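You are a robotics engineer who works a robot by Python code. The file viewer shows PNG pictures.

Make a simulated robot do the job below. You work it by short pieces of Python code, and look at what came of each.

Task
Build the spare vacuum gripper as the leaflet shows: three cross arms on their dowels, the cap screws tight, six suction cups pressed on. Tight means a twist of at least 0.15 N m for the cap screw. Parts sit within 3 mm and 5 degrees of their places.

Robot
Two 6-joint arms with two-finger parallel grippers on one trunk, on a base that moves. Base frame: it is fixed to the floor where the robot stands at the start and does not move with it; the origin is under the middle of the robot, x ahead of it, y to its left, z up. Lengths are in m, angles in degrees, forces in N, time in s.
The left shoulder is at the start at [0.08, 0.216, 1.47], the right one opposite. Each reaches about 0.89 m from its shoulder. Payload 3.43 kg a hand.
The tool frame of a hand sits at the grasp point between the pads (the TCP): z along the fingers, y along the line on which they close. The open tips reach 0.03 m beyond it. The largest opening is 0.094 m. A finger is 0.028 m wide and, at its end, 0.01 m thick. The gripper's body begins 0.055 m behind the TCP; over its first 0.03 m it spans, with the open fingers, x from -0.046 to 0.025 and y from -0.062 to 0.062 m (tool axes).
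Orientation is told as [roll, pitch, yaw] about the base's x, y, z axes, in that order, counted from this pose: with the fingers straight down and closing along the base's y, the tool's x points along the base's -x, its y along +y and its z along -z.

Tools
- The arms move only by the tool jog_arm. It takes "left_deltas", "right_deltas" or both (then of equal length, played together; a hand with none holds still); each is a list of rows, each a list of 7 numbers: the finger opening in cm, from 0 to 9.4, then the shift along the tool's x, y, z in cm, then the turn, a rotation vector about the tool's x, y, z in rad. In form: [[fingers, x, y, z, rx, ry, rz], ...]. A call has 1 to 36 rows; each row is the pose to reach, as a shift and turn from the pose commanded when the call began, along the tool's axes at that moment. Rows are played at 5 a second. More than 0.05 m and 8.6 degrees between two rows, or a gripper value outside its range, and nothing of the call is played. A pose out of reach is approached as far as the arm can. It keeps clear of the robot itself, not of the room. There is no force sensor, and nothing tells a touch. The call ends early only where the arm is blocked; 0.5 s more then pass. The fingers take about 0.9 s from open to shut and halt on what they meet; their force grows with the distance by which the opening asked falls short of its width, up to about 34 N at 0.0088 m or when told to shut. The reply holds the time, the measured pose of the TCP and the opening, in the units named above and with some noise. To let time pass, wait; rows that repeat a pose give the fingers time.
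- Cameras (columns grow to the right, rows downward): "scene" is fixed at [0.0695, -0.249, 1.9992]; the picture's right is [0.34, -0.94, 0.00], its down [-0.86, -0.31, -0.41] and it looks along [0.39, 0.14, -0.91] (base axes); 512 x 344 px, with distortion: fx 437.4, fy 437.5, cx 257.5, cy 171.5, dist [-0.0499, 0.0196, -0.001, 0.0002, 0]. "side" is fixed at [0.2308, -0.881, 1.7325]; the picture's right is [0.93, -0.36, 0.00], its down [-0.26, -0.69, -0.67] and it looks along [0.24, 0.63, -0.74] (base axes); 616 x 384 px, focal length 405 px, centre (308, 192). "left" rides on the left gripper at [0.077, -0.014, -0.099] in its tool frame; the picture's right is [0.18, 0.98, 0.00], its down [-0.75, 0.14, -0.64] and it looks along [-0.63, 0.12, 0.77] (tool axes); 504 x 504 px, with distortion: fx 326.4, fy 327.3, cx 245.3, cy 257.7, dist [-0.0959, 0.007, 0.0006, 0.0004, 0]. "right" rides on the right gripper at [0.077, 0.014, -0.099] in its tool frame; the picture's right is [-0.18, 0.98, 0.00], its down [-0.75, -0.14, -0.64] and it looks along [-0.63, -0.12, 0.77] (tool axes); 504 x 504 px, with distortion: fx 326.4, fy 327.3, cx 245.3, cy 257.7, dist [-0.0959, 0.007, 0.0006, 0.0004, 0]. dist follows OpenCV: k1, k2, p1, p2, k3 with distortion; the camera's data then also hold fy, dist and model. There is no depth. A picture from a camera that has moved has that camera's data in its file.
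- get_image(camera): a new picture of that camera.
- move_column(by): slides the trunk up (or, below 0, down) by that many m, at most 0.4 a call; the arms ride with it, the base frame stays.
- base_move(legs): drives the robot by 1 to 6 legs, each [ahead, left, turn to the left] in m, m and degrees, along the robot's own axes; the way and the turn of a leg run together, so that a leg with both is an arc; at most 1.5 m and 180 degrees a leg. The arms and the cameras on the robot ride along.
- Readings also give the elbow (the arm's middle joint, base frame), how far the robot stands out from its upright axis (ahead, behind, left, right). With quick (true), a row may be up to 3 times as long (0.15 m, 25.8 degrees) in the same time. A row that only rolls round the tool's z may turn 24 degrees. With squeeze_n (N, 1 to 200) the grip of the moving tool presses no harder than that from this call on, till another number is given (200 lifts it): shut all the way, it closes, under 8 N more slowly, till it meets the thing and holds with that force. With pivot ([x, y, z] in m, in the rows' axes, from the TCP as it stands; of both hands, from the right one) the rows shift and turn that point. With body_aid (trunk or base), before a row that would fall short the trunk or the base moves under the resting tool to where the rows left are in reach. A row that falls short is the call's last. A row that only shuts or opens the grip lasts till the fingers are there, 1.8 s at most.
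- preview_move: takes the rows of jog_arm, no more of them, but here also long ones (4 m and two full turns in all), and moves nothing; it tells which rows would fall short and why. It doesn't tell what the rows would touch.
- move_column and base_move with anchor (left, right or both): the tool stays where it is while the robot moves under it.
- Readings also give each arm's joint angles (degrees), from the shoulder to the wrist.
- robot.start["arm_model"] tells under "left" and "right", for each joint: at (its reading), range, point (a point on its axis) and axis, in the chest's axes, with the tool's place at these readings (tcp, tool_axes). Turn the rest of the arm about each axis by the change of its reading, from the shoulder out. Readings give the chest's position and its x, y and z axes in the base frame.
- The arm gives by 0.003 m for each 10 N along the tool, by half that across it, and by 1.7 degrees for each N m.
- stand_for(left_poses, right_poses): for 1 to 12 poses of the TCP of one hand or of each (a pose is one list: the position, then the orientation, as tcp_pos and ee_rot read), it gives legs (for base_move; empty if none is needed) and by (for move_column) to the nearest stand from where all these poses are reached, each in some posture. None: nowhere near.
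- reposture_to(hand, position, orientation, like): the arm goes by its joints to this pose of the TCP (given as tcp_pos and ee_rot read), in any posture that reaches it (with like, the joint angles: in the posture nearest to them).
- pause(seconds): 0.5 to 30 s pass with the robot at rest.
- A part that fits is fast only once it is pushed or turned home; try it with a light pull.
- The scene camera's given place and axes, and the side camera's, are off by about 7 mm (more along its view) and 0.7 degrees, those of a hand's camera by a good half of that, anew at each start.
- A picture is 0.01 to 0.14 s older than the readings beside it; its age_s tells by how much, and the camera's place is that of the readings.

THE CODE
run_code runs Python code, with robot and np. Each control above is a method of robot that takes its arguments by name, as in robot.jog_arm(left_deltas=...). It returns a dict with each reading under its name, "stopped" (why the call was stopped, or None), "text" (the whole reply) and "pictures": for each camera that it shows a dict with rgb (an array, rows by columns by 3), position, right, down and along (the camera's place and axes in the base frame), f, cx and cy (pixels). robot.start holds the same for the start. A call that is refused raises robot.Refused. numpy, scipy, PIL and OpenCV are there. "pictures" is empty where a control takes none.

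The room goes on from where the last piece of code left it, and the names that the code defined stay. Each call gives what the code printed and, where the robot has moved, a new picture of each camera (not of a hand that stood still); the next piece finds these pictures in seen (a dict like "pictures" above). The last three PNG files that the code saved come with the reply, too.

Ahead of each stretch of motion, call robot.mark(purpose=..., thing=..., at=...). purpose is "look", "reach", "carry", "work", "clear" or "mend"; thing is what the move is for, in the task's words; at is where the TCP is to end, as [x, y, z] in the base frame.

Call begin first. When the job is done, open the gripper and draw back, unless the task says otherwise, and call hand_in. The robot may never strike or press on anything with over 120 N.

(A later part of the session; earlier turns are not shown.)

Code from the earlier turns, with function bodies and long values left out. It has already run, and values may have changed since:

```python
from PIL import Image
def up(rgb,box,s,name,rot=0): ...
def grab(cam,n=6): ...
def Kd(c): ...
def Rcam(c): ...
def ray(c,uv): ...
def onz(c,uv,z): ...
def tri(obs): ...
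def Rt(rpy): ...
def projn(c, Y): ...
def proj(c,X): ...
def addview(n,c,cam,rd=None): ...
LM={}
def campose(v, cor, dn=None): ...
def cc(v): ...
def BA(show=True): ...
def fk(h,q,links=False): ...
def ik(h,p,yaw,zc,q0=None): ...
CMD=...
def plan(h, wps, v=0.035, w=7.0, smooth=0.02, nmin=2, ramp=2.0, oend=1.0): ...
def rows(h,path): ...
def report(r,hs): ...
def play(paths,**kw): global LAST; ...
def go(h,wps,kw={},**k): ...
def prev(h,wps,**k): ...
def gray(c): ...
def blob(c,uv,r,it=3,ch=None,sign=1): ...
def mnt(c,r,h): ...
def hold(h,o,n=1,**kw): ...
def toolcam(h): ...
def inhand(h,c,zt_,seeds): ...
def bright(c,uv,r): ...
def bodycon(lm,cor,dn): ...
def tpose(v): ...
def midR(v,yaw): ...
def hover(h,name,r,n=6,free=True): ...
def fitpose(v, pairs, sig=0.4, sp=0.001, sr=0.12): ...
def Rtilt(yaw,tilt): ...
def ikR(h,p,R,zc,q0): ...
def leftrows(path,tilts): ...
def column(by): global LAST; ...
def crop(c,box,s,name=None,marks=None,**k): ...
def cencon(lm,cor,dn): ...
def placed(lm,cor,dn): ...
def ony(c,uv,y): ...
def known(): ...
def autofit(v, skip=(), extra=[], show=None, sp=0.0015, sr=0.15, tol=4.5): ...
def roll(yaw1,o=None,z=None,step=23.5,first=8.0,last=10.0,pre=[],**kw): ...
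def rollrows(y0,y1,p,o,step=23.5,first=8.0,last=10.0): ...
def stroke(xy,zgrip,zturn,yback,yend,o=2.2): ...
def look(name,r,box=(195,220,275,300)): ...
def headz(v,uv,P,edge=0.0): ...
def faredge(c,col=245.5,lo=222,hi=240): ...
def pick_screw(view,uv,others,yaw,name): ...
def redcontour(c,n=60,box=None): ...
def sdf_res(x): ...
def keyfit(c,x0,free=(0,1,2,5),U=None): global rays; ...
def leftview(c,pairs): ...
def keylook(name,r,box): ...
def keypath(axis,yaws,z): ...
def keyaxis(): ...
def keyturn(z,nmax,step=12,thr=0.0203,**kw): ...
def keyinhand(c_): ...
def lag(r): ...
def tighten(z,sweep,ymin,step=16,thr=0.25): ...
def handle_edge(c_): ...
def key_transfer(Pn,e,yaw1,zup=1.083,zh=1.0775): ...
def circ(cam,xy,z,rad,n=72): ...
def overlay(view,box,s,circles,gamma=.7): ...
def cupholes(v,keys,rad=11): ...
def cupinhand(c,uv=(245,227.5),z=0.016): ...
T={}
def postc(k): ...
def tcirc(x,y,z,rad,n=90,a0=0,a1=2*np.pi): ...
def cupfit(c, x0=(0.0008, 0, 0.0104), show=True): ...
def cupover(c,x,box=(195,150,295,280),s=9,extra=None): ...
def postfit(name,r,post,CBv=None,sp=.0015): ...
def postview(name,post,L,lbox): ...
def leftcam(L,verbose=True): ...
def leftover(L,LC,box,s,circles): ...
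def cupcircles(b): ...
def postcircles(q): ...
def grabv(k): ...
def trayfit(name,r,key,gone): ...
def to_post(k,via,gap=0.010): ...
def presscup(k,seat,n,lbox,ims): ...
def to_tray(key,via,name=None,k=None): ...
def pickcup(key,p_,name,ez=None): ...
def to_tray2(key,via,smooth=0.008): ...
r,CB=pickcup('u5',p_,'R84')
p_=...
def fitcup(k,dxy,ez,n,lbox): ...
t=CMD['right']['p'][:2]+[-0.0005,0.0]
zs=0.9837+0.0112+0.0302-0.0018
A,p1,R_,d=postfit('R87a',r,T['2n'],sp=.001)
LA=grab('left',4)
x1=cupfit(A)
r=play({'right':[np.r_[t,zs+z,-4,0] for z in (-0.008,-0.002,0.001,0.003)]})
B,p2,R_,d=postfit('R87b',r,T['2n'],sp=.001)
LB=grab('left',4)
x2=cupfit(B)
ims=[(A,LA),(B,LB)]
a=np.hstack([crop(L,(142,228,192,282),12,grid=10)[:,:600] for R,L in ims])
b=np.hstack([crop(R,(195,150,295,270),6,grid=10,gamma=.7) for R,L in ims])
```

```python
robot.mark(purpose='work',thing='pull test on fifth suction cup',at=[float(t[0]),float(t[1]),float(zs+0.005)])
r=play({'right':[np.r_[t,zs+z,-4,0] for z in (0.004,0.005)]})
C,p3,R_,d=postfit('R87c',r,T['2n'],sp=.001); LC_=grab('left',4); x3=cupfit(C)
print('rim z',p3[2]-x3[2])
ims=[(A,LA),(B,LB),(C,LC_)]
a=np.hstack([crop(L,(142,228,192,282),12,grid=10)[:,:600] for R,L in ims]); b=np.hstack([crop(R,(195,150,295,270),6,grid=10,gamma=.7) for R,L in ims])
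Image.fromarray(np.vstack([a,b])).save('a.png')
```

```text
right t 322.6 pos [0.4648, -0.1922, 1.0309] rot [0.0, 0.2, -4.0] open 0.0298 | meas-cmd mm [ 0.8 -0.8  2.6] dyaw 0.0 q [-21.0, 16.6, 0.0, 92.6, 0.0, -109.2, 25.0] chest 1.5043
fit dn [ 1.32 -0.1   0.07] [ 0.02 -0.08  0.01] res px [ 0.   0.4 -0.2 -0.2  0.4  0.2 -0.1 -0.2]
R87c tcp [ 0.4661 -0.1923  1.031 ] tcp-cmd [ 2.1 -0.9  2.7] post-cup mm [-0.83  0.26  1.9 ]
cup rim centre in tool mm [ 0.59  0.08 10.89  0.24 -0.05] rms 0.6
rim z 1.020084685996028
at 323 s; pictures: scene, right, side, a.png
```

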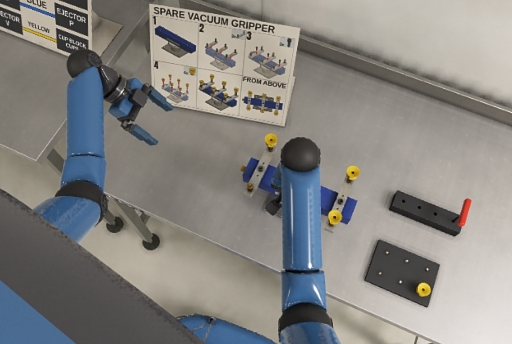

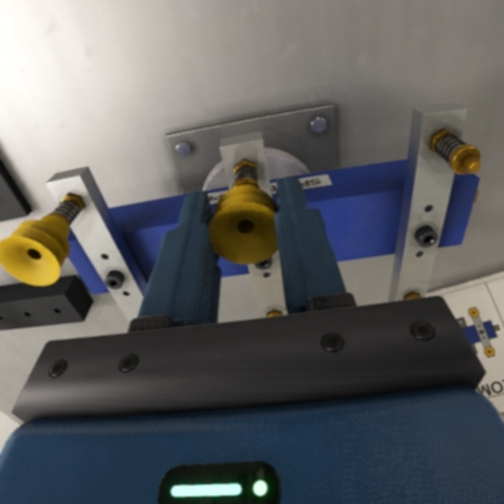

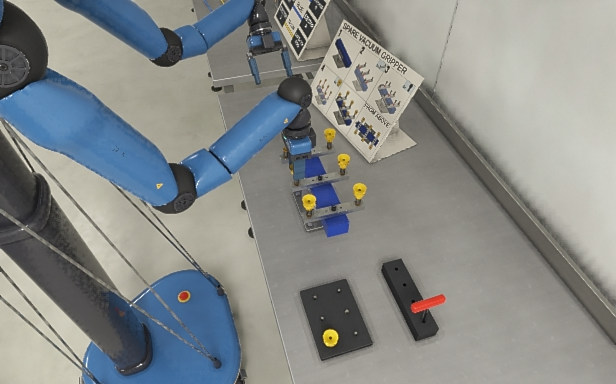

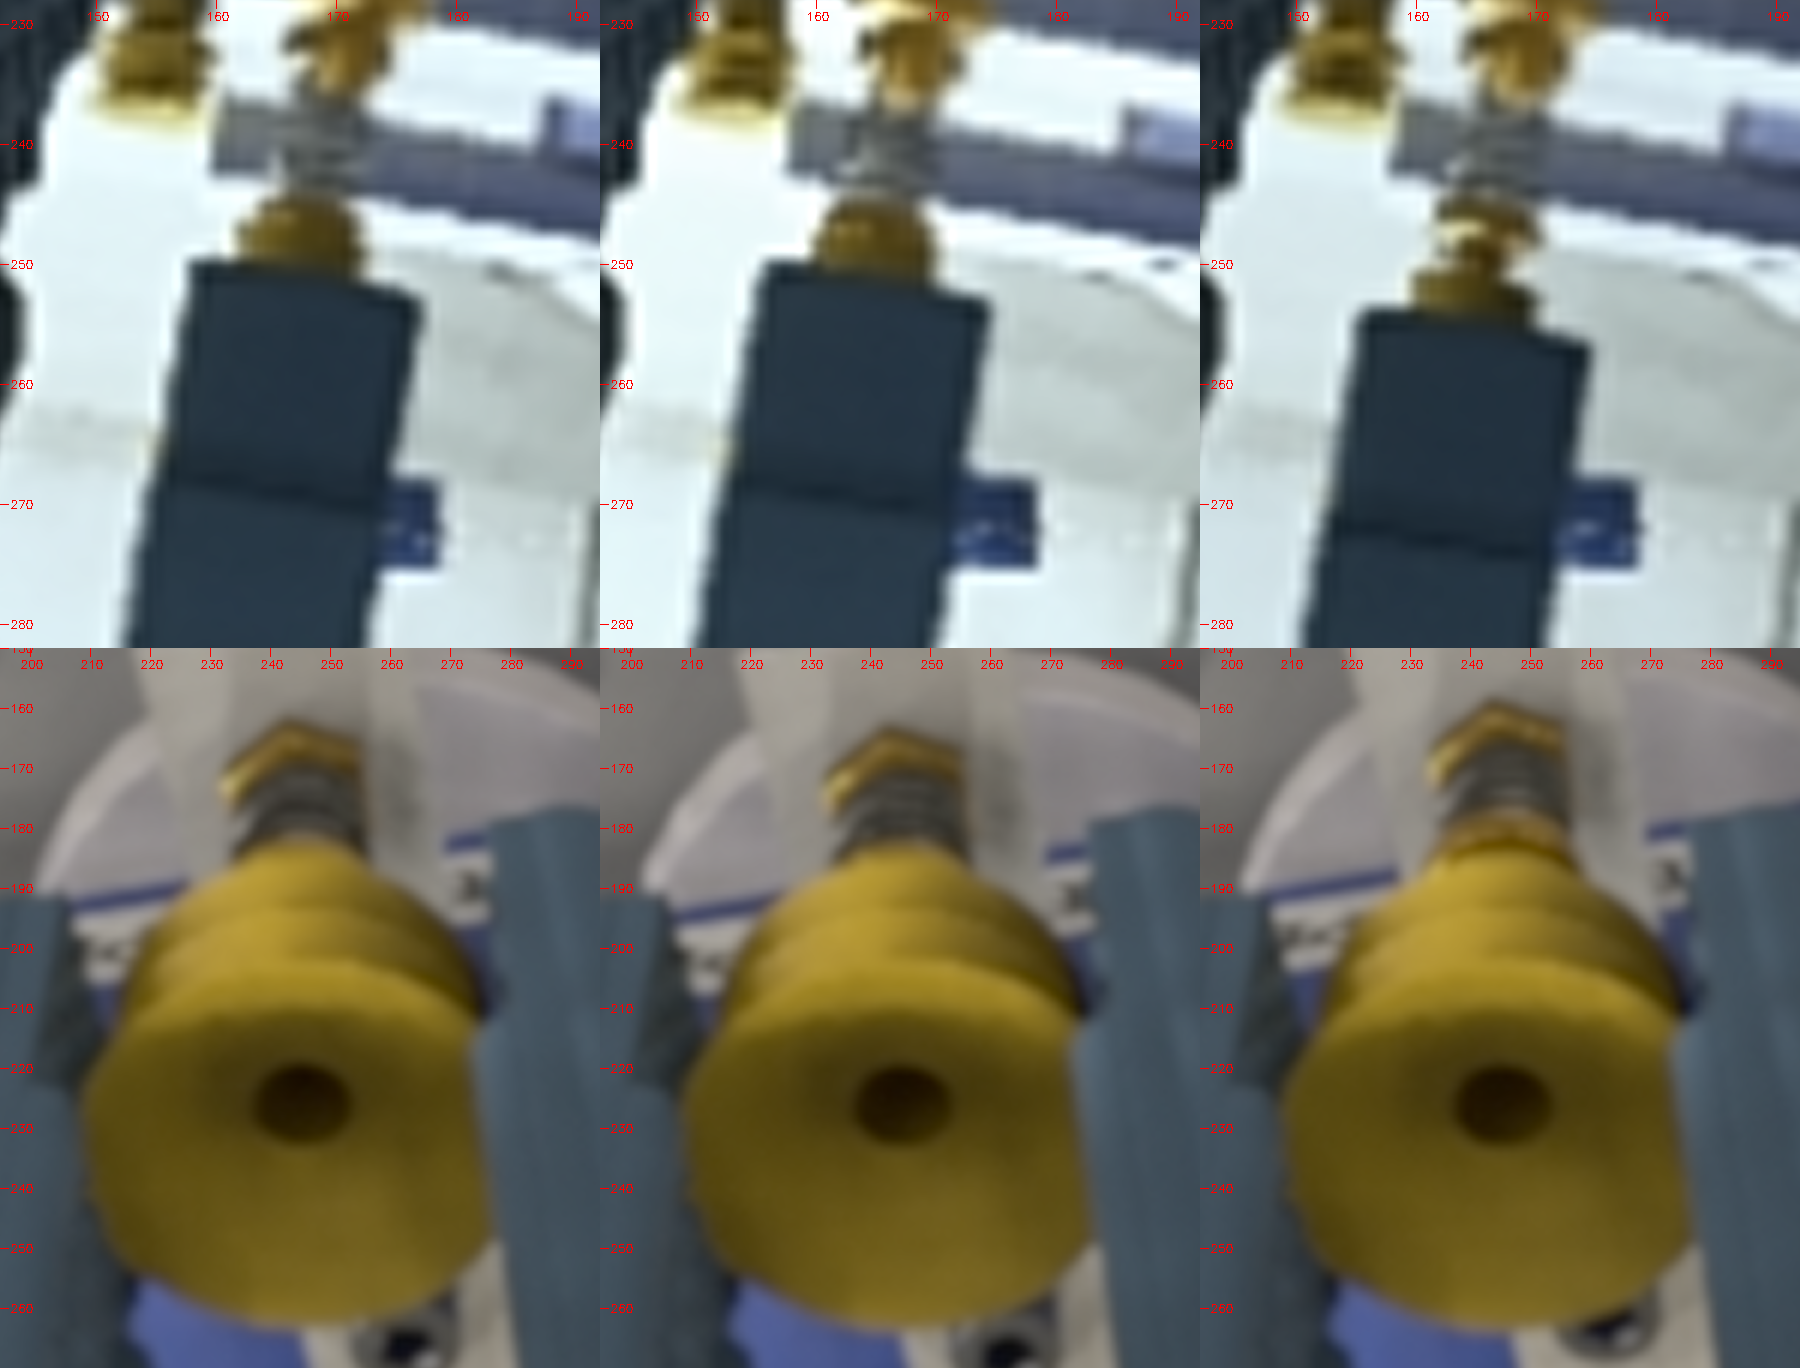

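```python
def press2(k,zs,n,lbox,first=(0.001,)):
    t=CMD['right']['p'][:2].copy()
    robot.mark(purpose='work',thing='press suction cup home',at=[float(t[0]),float(t[1]),float(zs-0.011)])
    r=play({'right':[np.r_[t,zs+z,-4,0] for z in first+(-0.005,-0.009,-0.011,-0.011)]})
    A,p1,R_,d=postfit(f'R{n}p',r,T[k],sp=.001); LA=grab('left',4); x1=cupfit(A)
    robot.mark(purpose='work',thing='light pull on the suction cup',at=[float(t[0]),float(t[1]),float(zs+0.0016)])
    r=play({'right':[np.r_[t,zs+z,-4,0] for z in (-0.006,-0.0015,0.0005,0.0016)]})
    B,p2,R_,d=postfit(f'R{n}q',r,T[k],sp=.001); LB=grab('left',4); x2=cupfit(B)
    robot.mark(purpose='clear',thing='fitted suction cup',at=[float(t[0]),float(t[1]),float(zs+0.0016)])
    ims=[(A,LA),(B,LB)]
    if p2[2]-p1[2]<0.0006:
        r=hold('right',4.1)
        C,p3,R_,d=postfit(f'R{n}r',r,T[k],sp=.001); LC_=grab('left',4); x3=cupfit(C); ims.append((C,LC_))
        print('hand z pressed, pulling, released',p1[2],p2[2],p3[2],'rim in tool',x1[2],x2[2],x3[2])
    s=600/(lbox[2]-lbox[0])
    a=np.hstack([crop(L,lbox,s,grid=10)[:,:600] for R,L in ims]); b=np.hstack([crop(R,(195,150,295,270),6,grid=10,gamma=.7) for R,L in ims])
    Image.fromarray(np.vstack([a,b])).save('a.png'); return r
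r=press2('2n',zs,88,(142,228,192,282))
```

```text
right t 323.6 pos [0.465, -0.1915, 1.0256] rot [0.1, -0.3, -3.9] open 0.0298 | meas-cmd mm [ 1.  -0.1 13.3] dyaw 0.1 q [-21.0, 16.5, 0.0, 91.5, 0.0, -107.7, 25.0] chest 1.503
fit dn [ 0.9  -0.58 -0.31] [ 0.03 -0.04 -0.05] res px [-0.   0.3 -0.1 -0.1  0.2  0.1 -0.1 -0.2]
R88p tcp [ 0.4659 -0.1921  1.0253] tcp-cmd [ 1.9 -0.7 13. ] post-cup mm [-0.94 -0.02  7.58]
cup rim centre in tool mm [ 0.32  0.   11.33  0.27 -0.03] rms 0.72
right t 324.5 pos [0.465, -0.1915, 1.0256] rot [0.1, 0.1, -4.0] open 0.0298 | meas-cmd mm [ 1.  -0.1  0.7] dyaw 0.0 q [-21.0, 16.3, 0.0, 92.1, 0.1, -108.3, 25.0] chest 1.5033
fit dn [ 1.05 -0.46 -0.28] [-0.01 -0.04  0.01] res px [-0.   0.3 -0.1 -0.2  0.3  0.1 -0.1 -0.1]
R88q tcp [ 0.4661 -0.192   1.0253] tcp-cmd [ 2.  -0.5  0.4] post-cup mm [-0.81 -0.13  7.54]
cup rim centre in tool mm [ 0.3   0.03 11.28  0.26 -0.06] rms 0.68
right t 325.3 pos [0.4635, -0.1919, 1.0273] rot [0.1, 0.1, -4.0] open 0.0412 | meas-cmd mm [-0.5 -0.5  2.4] dyaw 0.0 q [-21.0, 16.3, 0.0, 92.4, 0.2, -108.6, 25.0] chest 1.5036
fit dn [ 0.55 -0.86  0.37] [ 0.1  -0.02 -0.18] res px [ 0.1  0.4 -0.1 -0.1 -7.2 -6.2  0.9  0.9]
R88r tcp [ 0.4641 -0.1928  1.0277] tcp-cmd [ 0.1 -1.3  2.8] post-cup mm [1.2  0.59 5.19]
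cup rim centre in tool mm [-0.58  0.71 12.87  0.27 -0.11] rms 0.65
hand z pressed, pulling, released 1.0252949866099632 1.0253246627871742 1.0276749343027543 rim in tool 0.011330452151131008 0.011284766689009509 0.012870815936014765
at 325 s; pictures: scene, right, side, a.png
```

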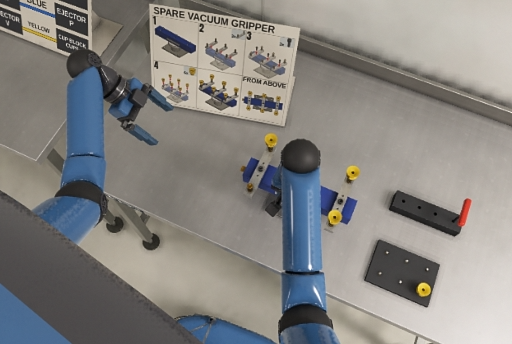

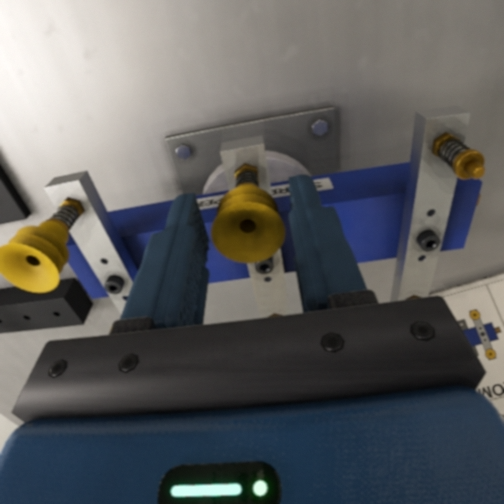

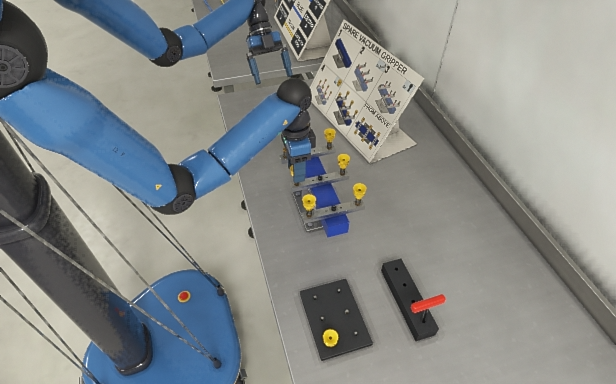

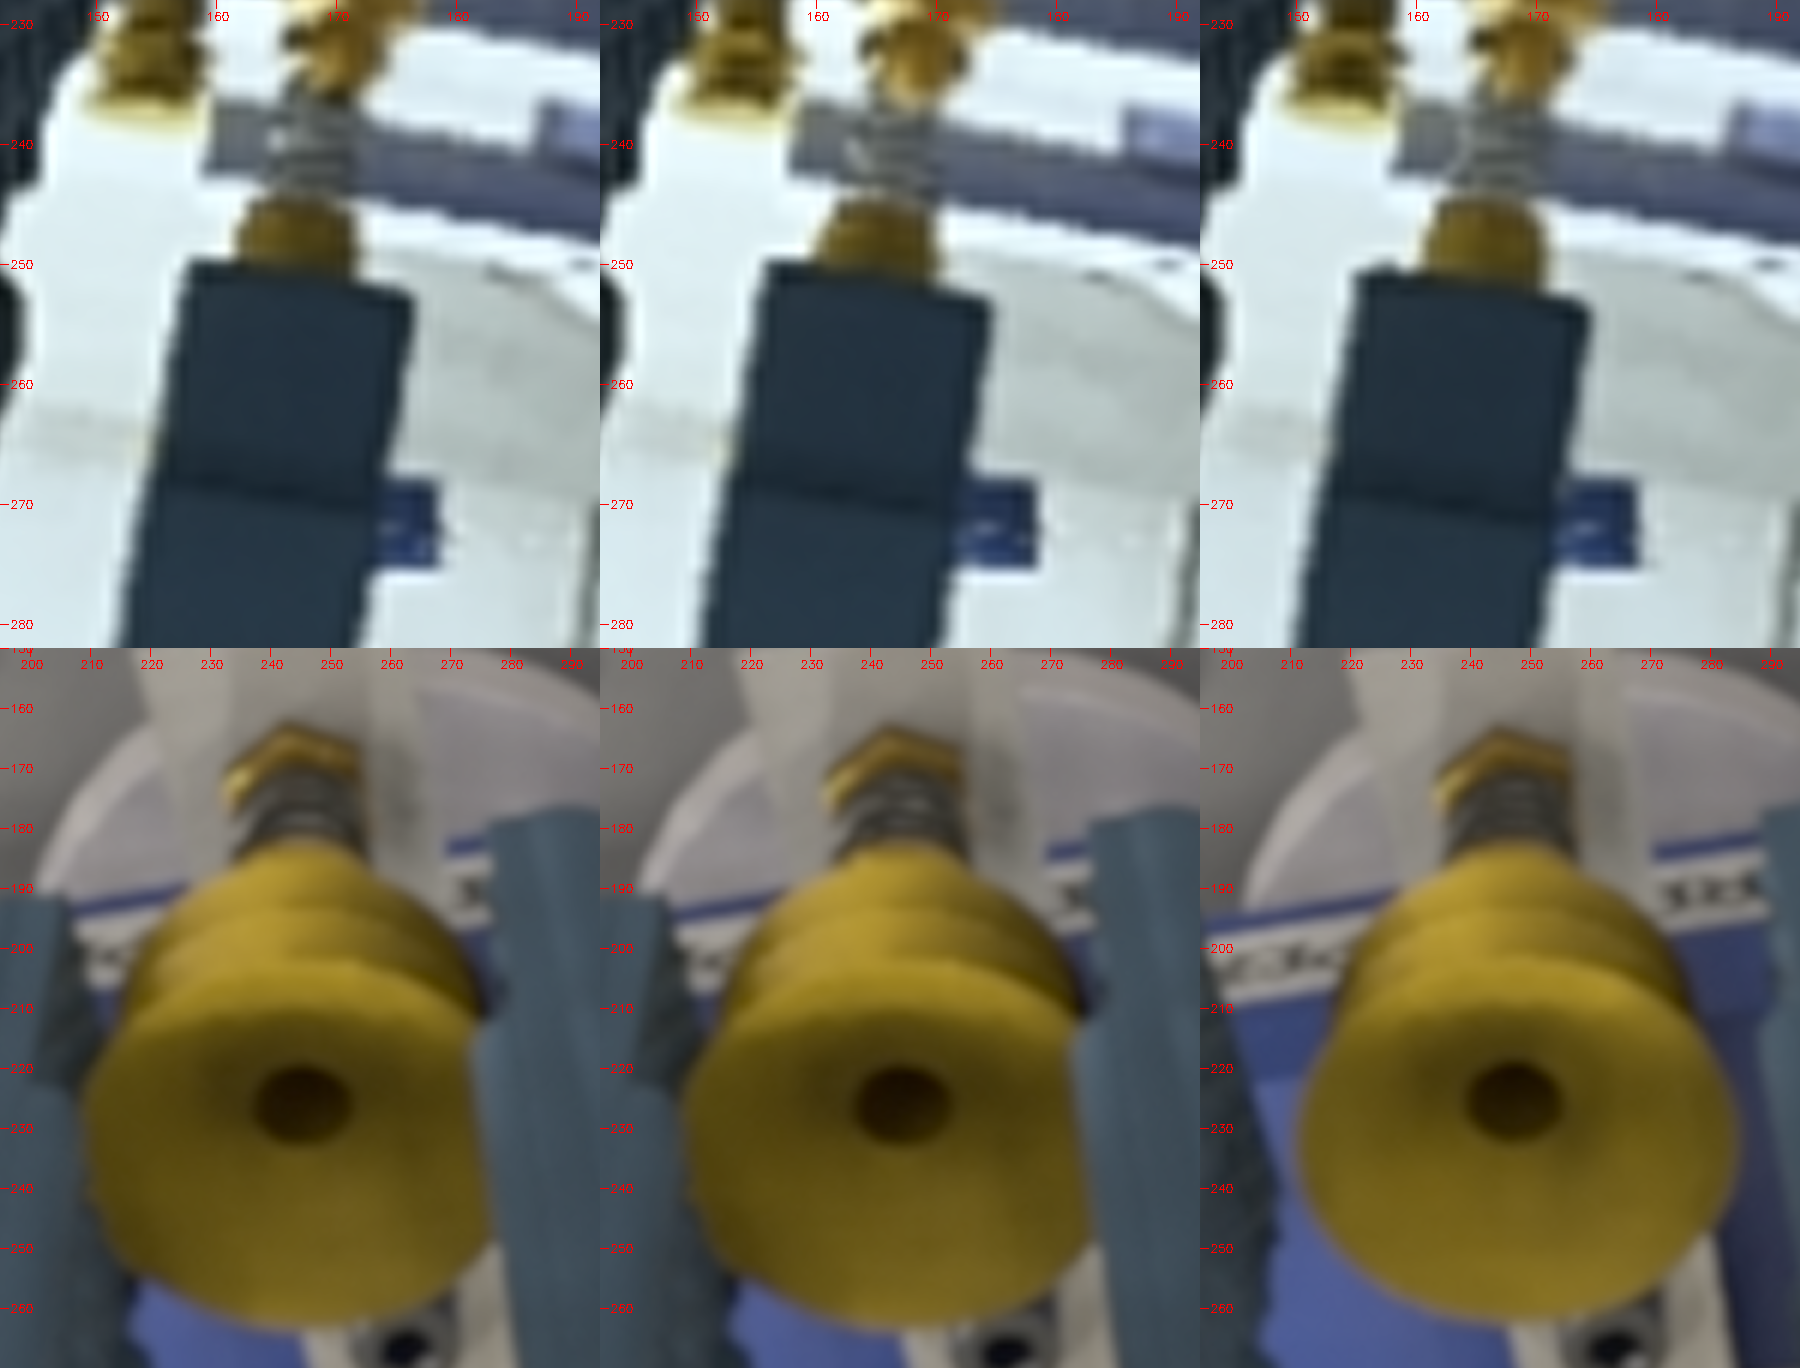

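```python
ET=np.array([-0.0008,-0.0013,0.0022]); u=LM['u6']-ET
x,y,z=CMD['right']['p']
pre=[np.r_[a,b,c_,-4,4.1] for a,b,c_ in ((x-0.009,y+0.001,1.027),(x-0.029,y+0.0025,1.029),(x-0.050,y-0.001,1.029))]
c=CMD['right']; sv=dict(c); c['p']=pre[-1][:3].copy()
p=plan('right',[(0.404,-0.23,1.026,-4,4.1),(0.402,-0.38,1.01,-4,4.1),(u[0],u[1]+0.004,0.95,-4,4.1),(u[0],u[1],0.919,-4,4.1)],v=0.042,smooth=0.01,ramp=1.5); c.update(sv)
p=pre+p; print(np.round(p,3)[:,:3].tolist()); pv=robot.preview_move(right_deltas=rows('right',p)); print(pv['text'])
if 'every row' in pv['text']:
    robot.mark(purpose='reach',thing='sixth suction cup',at=[float(u[0]),float(u[1]),0.919])
    r=play({'right':p})
    p_,R_=trayfit('R89',r,'u6',['u3','u2','u1','u4','u5'])
```

```text
[[0.455, -0.19, 1.027], [0.435, -0.189, 1.029], [0.414, -0.192, 1.029], [0.411, -0.205, 1.028], [0.404, -0.243, 1.025], [0.403, -0.282, 1.02], [0.403, -0.32, 1.016], [0.402, -0.359, 1.012], [0.402, -0.397, 1.004], [0.402, -0.434, 0.993], [0.402, -0.472, 0.981], [0.402, -0.509, 0.969], [0.402, -0.546, 0.957], [0.402, -0.571, 0.932], [0.402, -0.573, 0.919]]
every row is in reach
right t 328.8 pos [0.4022, -0.573, 0.9227] rot [-0.1, 0.4, -4.0] open 0.0412 | meas-cmd mm [-0.1 -0.2  3.7] dyaw 0.0 q [31.4, 10.6, 0.0, 81.2, -0.2, -92.0, -27.4] chest 1.5028
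fit dn [-0.1  -1.04  0.08] [-0.01  0.    0.  ] res px [-0.1  0. ]
R89 n 1 tcp [ 0.4021 -0.574   0.9228] tcp-cmd [-0.2 -1.3  3.8] cup-tcp [ -0.6  -0.  -48.8]
at 329 s; pictures: scene, right, side, a.png
```

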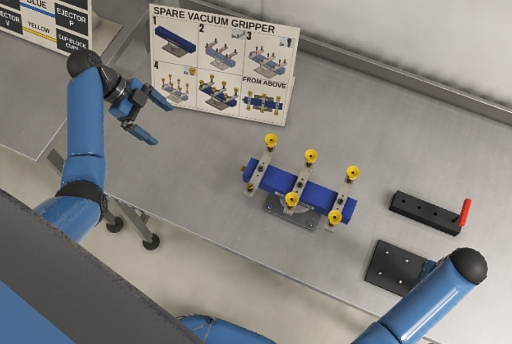

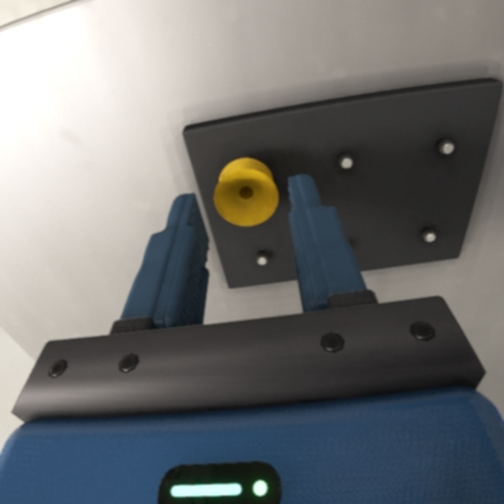

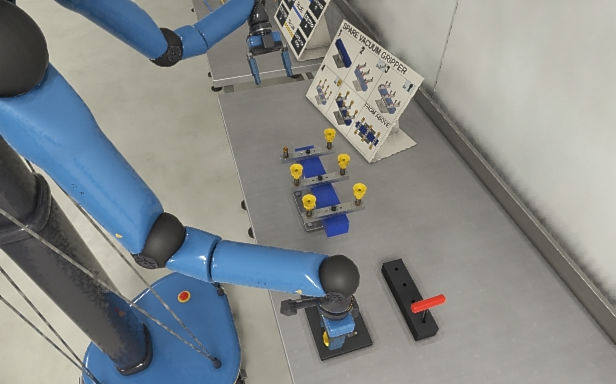

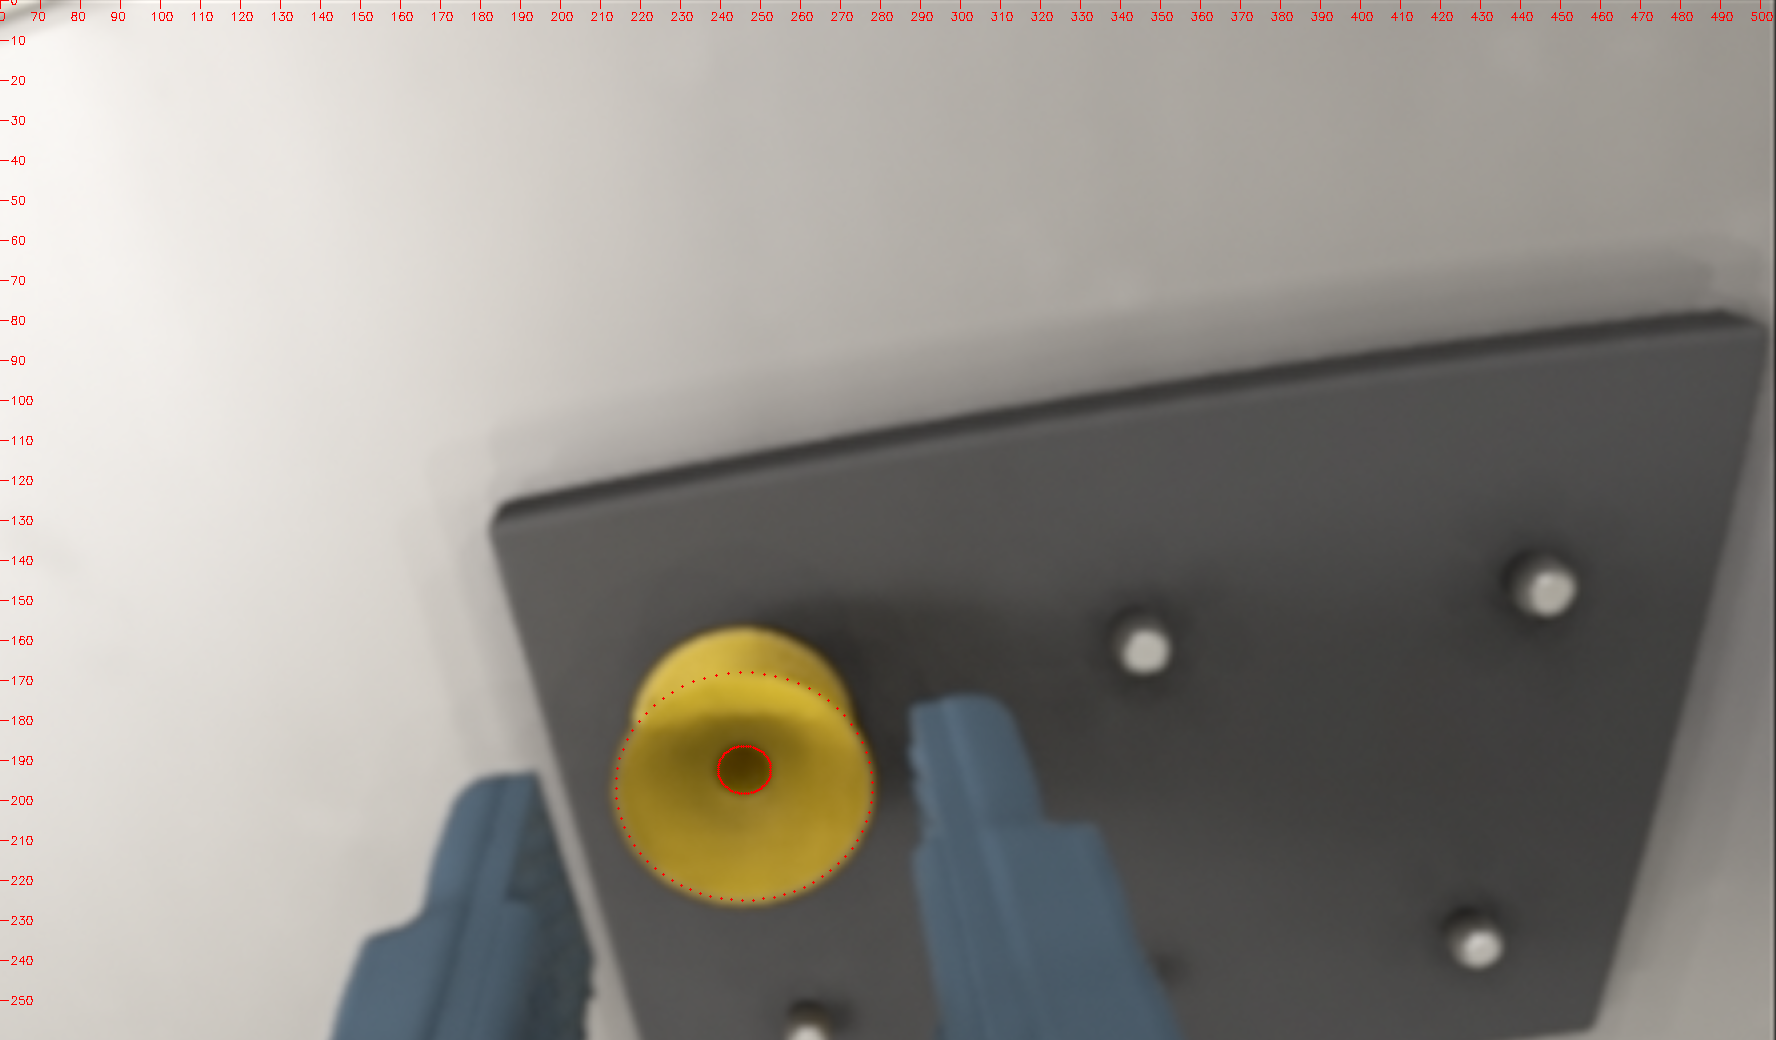

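```python
r,CB=pickcup('u6',p_,'R90',ez=0.0032); print(CB)
EP=np.array([0.0013,-0.0008,0.002])
if 0.028<r['right_opening']<0.032:
    r=to_post('1n',[(0.402,-0.40,1.005,-4,0),(0.406,-0.165,1.035,-4,0),(0.455,-0.097,1.05,-4,0),(0.471,-0.083,1.046,-4,0)],gap=0.005)
    if r:
        post=T['1n'].copy(); R91,p_,R_,d=postfit('R91',r,post,sp=.001); L91=grab('left',8)
        postview('R91',post,L91,(144,205,194,270))
```

```text
right t 330.5 pos [0.4034, -0.574, 0.8896] rot [-0.1, 0.4, -4.0] open 0.0303 | meas-cmd mm [ 1.6 -1.2  2.8] dyaw 0.0 q [31.4, 11.4, 0.0, 74.3, -0.3, -86.0, -27.4] chest 1.5028
cup rim centre in tool mm [ 0.61  0.22  8.25  0.21 -0.1 ] rms 0.42
rim in tool [0.29 0.15 8.7 ]
[0.0005 0.0002 0.0389]
[[0.402, -0.572, 0.897], [0.402, -0.57, 0.928], [0.403, -0.542, 0.955], [0.402, -0.503, 0.969], [0.402, -0.464, 0.983], [0.402, -0.425, 0.996], [0.402, -0.385, 1.007], [0.403, -0.343, 1.012], [0.404, -0.302, 1.017], [0.404, -0.261, 1.023], [0.405, -0.22, 1.028], [0.407, -0.179, 1.033], [0.423, -0.142, 1.04], [0.447, -0.109, 1.047], [0.467, -0.087, 1.042], [0.472, -0.082, 1.034]]
every row is in reach
right t 334.2 pos [0.4712, -0.0827, 1.0347] rot [-0.1, 0.4, -4.0] open 0.0303 | meas-cmd mm [-0.3 -0.9  0.8] dyaw 0.0 q [-32.4, 25.8, 0.0, 79.3, 0.2, -105.5, 36.5] chest 1.5028
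fit dn [0.95 0.36 0.6 ] [-0.02 -0.05  0.04] res px [ 0.   0.2  0.  -0.1]
R91 tcp [ 0.4722 -0.0823  1.0353] tcp-cmd [ 0.6 -0.6  1.4] post-cup mm [ 0.93 -0.17 -4.4 ]
at 334 s; pictures: scene, right, side, b.png, a.png
```

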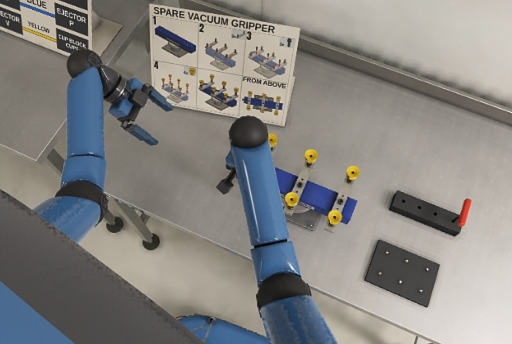

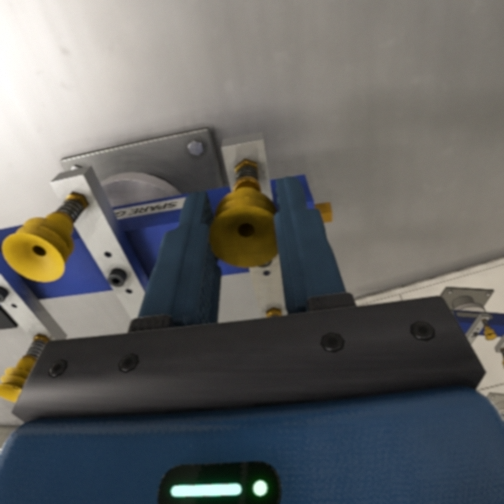

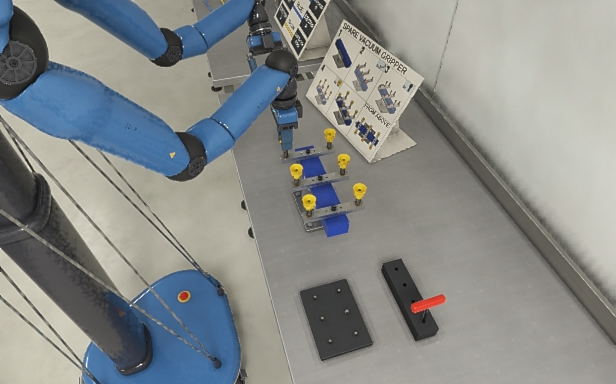

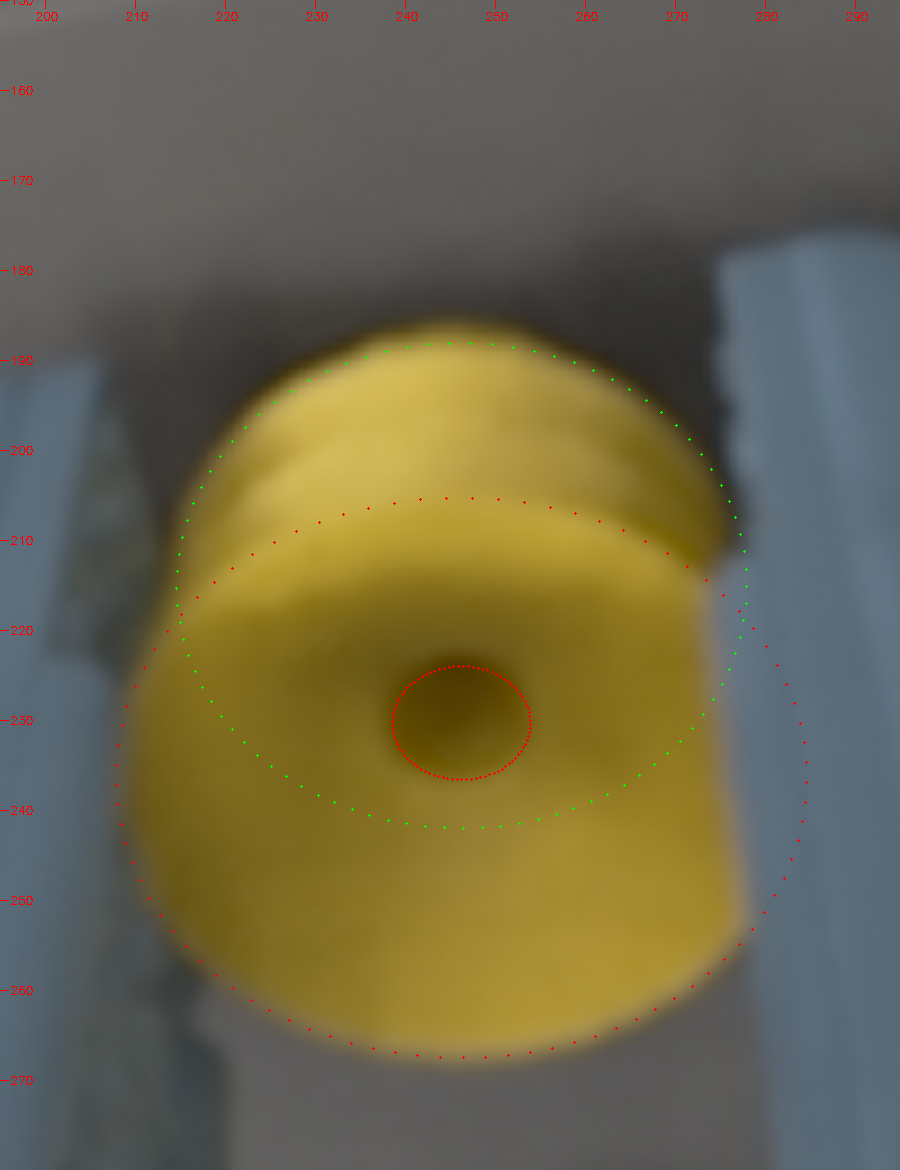

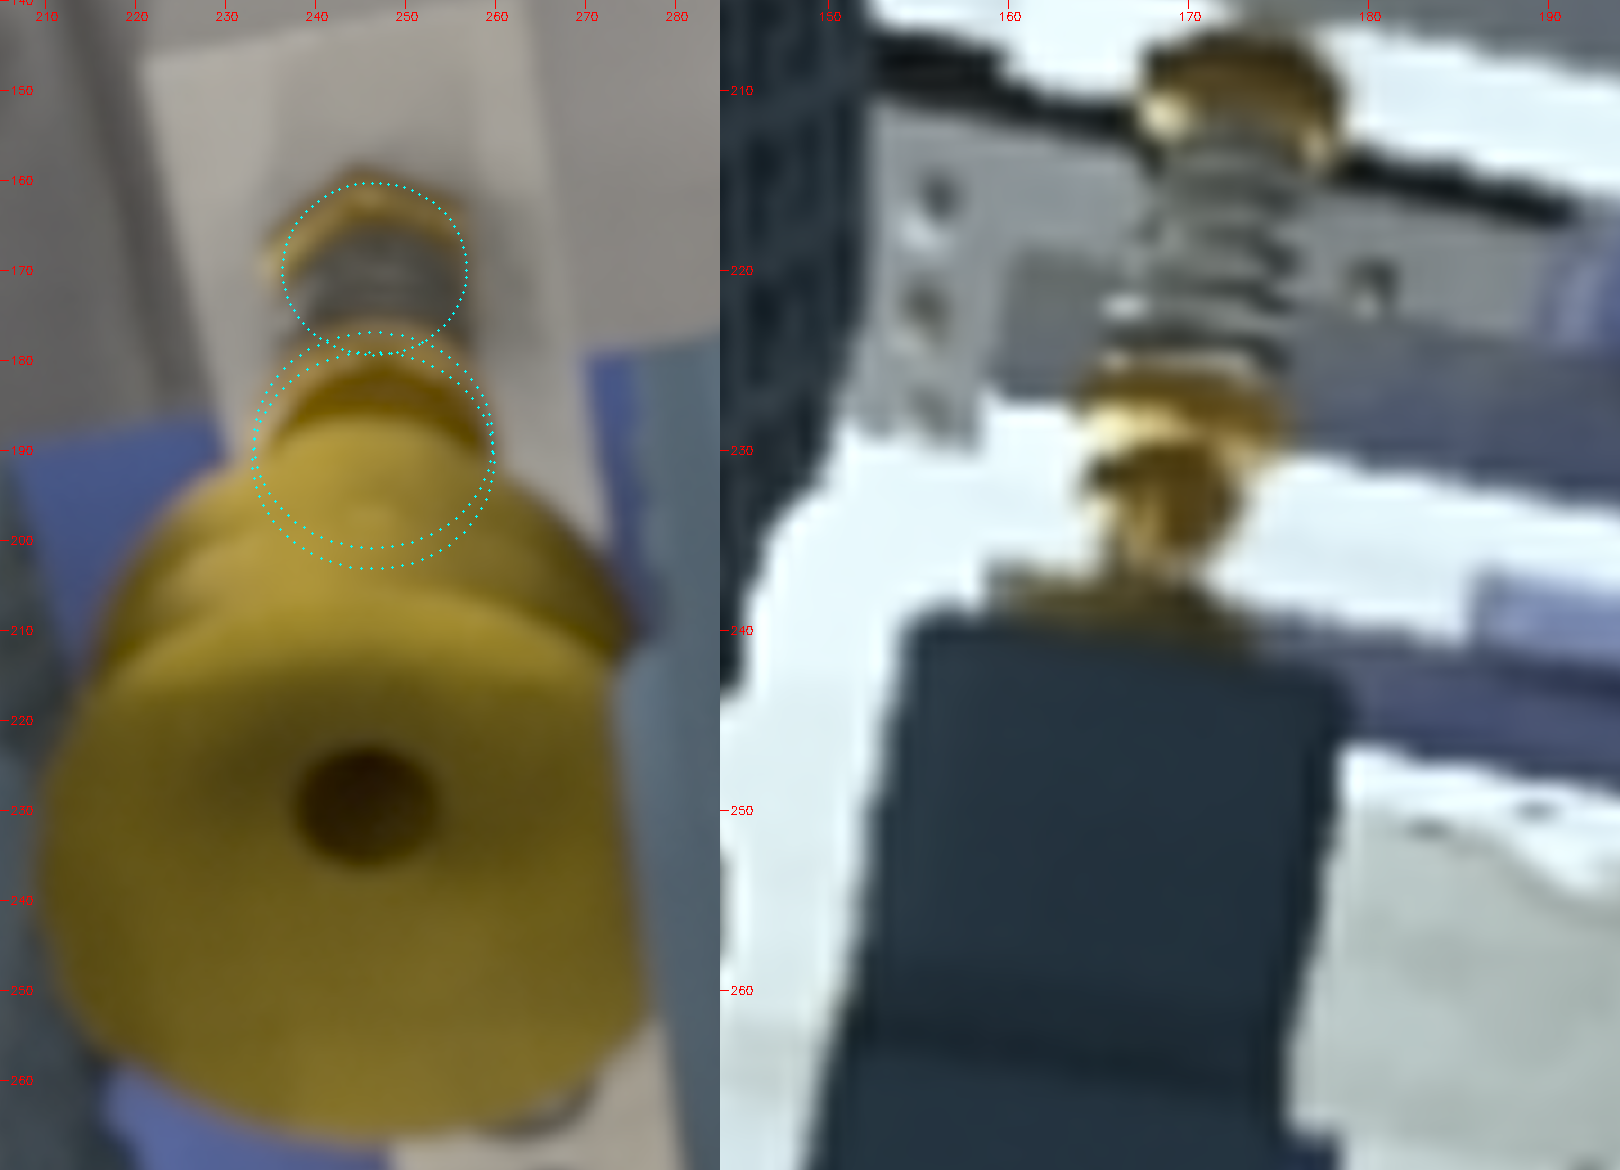

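```python
c=CMD['right']; t=c['p'][:2]+[0.0002,-0.0001]; z0=c['p'][2]; z1=1.0262; lbox=(144,205,194,259)
robot.mark(purpose='carry',thing='sixth suction cup onto its post',at=[float(t[0]),float(t[1]),z1])
r=play({'right':[np.r_[t,z,-4,0] for z in (z0-0.002,(z0-0.002+z1)/2,z1)]})
A0,p_,R_,d=postfit('R92a',r,T['1n'],sp=.001); LA0=grab('left',4)
lagz=(p_[2]+r['right_tcp_pos'][2])/2-z1; print(lagz); zfree=p_[2]-z1
if lagz<0.0033:
    robot.mark(purpose='work',thing='press sixth suction cup home',at=[float(t[0]),float(t[1]),1.011])
    r=play({'right':[np.r_[t,z,-4,0] for z in (1.022,1.017,1.013,1.011,1.011)]})
    A,p1,R_,d=postfit('R92p',r,T['1n'],sp=.001); LA=grab('left',4); x1=cupfit(A)
    zs=p1[2]-(zfree+0.0014)/2; print('zs',zs)
    robot.mark(purpose='work',thing='light pull on the sixth suction cup',at=[float(t[0]),float(t[1]),float(zs+0.0015)])
    r=play({'right':[np.r_[t,zs+z,-4,0] for z in (-0.006,-0.0015,0.0005,0.0015)]})
    B,p2,R_,d=postfit('R92q',r,T['1n'],sp=.001); LB=grab('left',4); x2=cupfit(B); ims=[(A,LA),(B,LB)]
    if p2[2]-p1[2]<0.0006:
        robot.mark(purpose='clear',thing='fitted suction cup',at=[float(t[0]),float(t[1]),float(zs+0.0015)])
        r=hold('right',4.6)
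        C,p3,R_,d=postfit('R92r',r,T['1n'],sp=.001); LC_=grab('left',4); x3=cupfit(C); ims.append((C,LC_))
        print('hand z pressed, pulling, released',p1[2],p2[2],p3[2],'rim in tool',x1[2],x2[2],x3[2])
    a=np.hstack([crop(L,lbox,12,grid=10)[:,:600] for R,L in ims]); b=np.hstack([crop(R,(195,150,295,270),6,grid=10,gamma=.7) for R,L in ims])
    Image.fromarray(np.vstack([a,b])).save('a.png')
else: postview('R92a',T['1n'],LA0,lbox)
```

```text
right t 335.1 pos [0.4723, -0.0827, 1.0275] rot [-0.1, 0.4, -4.0] open 0.0303 | meas-cmd mm [ 0.6 -0.8  1.3] dyaw 0.0 q [-32.4, 25.8, 0.0, 78.0, 0.2, -104.1, 36.4] chest 1.5028
fit dn [0.66 0.53 0.32] [-0.   -0.04  0.04] res px [ 0.1  0.2  0.  -0.1]
R92a tcp [ 0.473  -0.0822  1.0278] tcp-cmd [ 1.2 -0.3  1.6] post-cup mm [ 0.13 -0.34  3.08]
0.0014608182568485173
right t 336.2 pos [0.473, -0.0818, 1.0229] rot [0.0, 0.2, -4.0] open 0.0303 | meas-cmd mm [ 1.3  0.1 11.9] dyaw 0.0 q [-32.3, 25.9, 0.0, 76.9, 0.2, -102.8, 36.3] chest 1.5031
fit dn [ 0.19 -0.3   0.37] [-0.02 -0.01  0.  ] res px [-0.  0.]
R92p tcp [ 0.4732 -0.0821  1.0233] tcp-cmd [ 1.4 -0.2 12.3] post-cup mm [-0.22 -0.46  7.63]
cup rim centre in tool mm [-0.25  0.1   9.46  0.29 -0.04] rms 0.79
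zs 1.0217629648669626
right t 337.1 pos [0.473, -0.0818, 1.023] rot [0.1, 0.3, -3.9] open 0.0303 | meas-cmd mm [ 1.3  0.1 -0.3] dyaw 0.1 q [-32.3, 25.6, 0.0, 77.7, 0.3, -103.4, 36.4] chest 1.5045
fit dn [ 0.11 -0.49  0.46] [-0.03 -0.01 -0.  ] res px [-0.   0.1]
R92q tcp [ 0.4731 -0.0823  1.0235] tcp-cmd [ 1.4 -0.4  0.2] post-cup mm [-0.07 -0.34  7.44]
cup rim centre in tool mm [-0.22  0.13  9.4   0.27 -0.06] rms 0.79
right t 338.0 pos [0.4728, -0.0842, 1.0246] rot [0.1, 0.3, -4.0] open 0.046 | meas-cmd mm [ 1.1 -2.3  1.3] dyaw 0.0 q [-32.3, 25.5, 0.0, 78.0, 0.3, -103.7, 36.3] chest 1.5036
fit dn [ 0.28 -0.77 -0.96] [ 0.02  0.05 -0.08] res px [ -6.6 -10.2   1.2   1.5]
R92r tcp [ 0.4731 -0.085   1.0236] tcp-cmd [ 1.3 -3.1  0.4] post-cup mm [0.   2.3  7.26]
cup rim centre in tool mm [ 0.69  1.66 10.08  0.26 -0.18] rms 0.62
hand z pressed, pulling, released 1.023273783123811 1.0234577485164131 1.023638318685573 rim in tool 0.009463319915707893 0.009397679149849372 0.010078378828606188
at 338 s; pictures: scene, right, side, a.png
```

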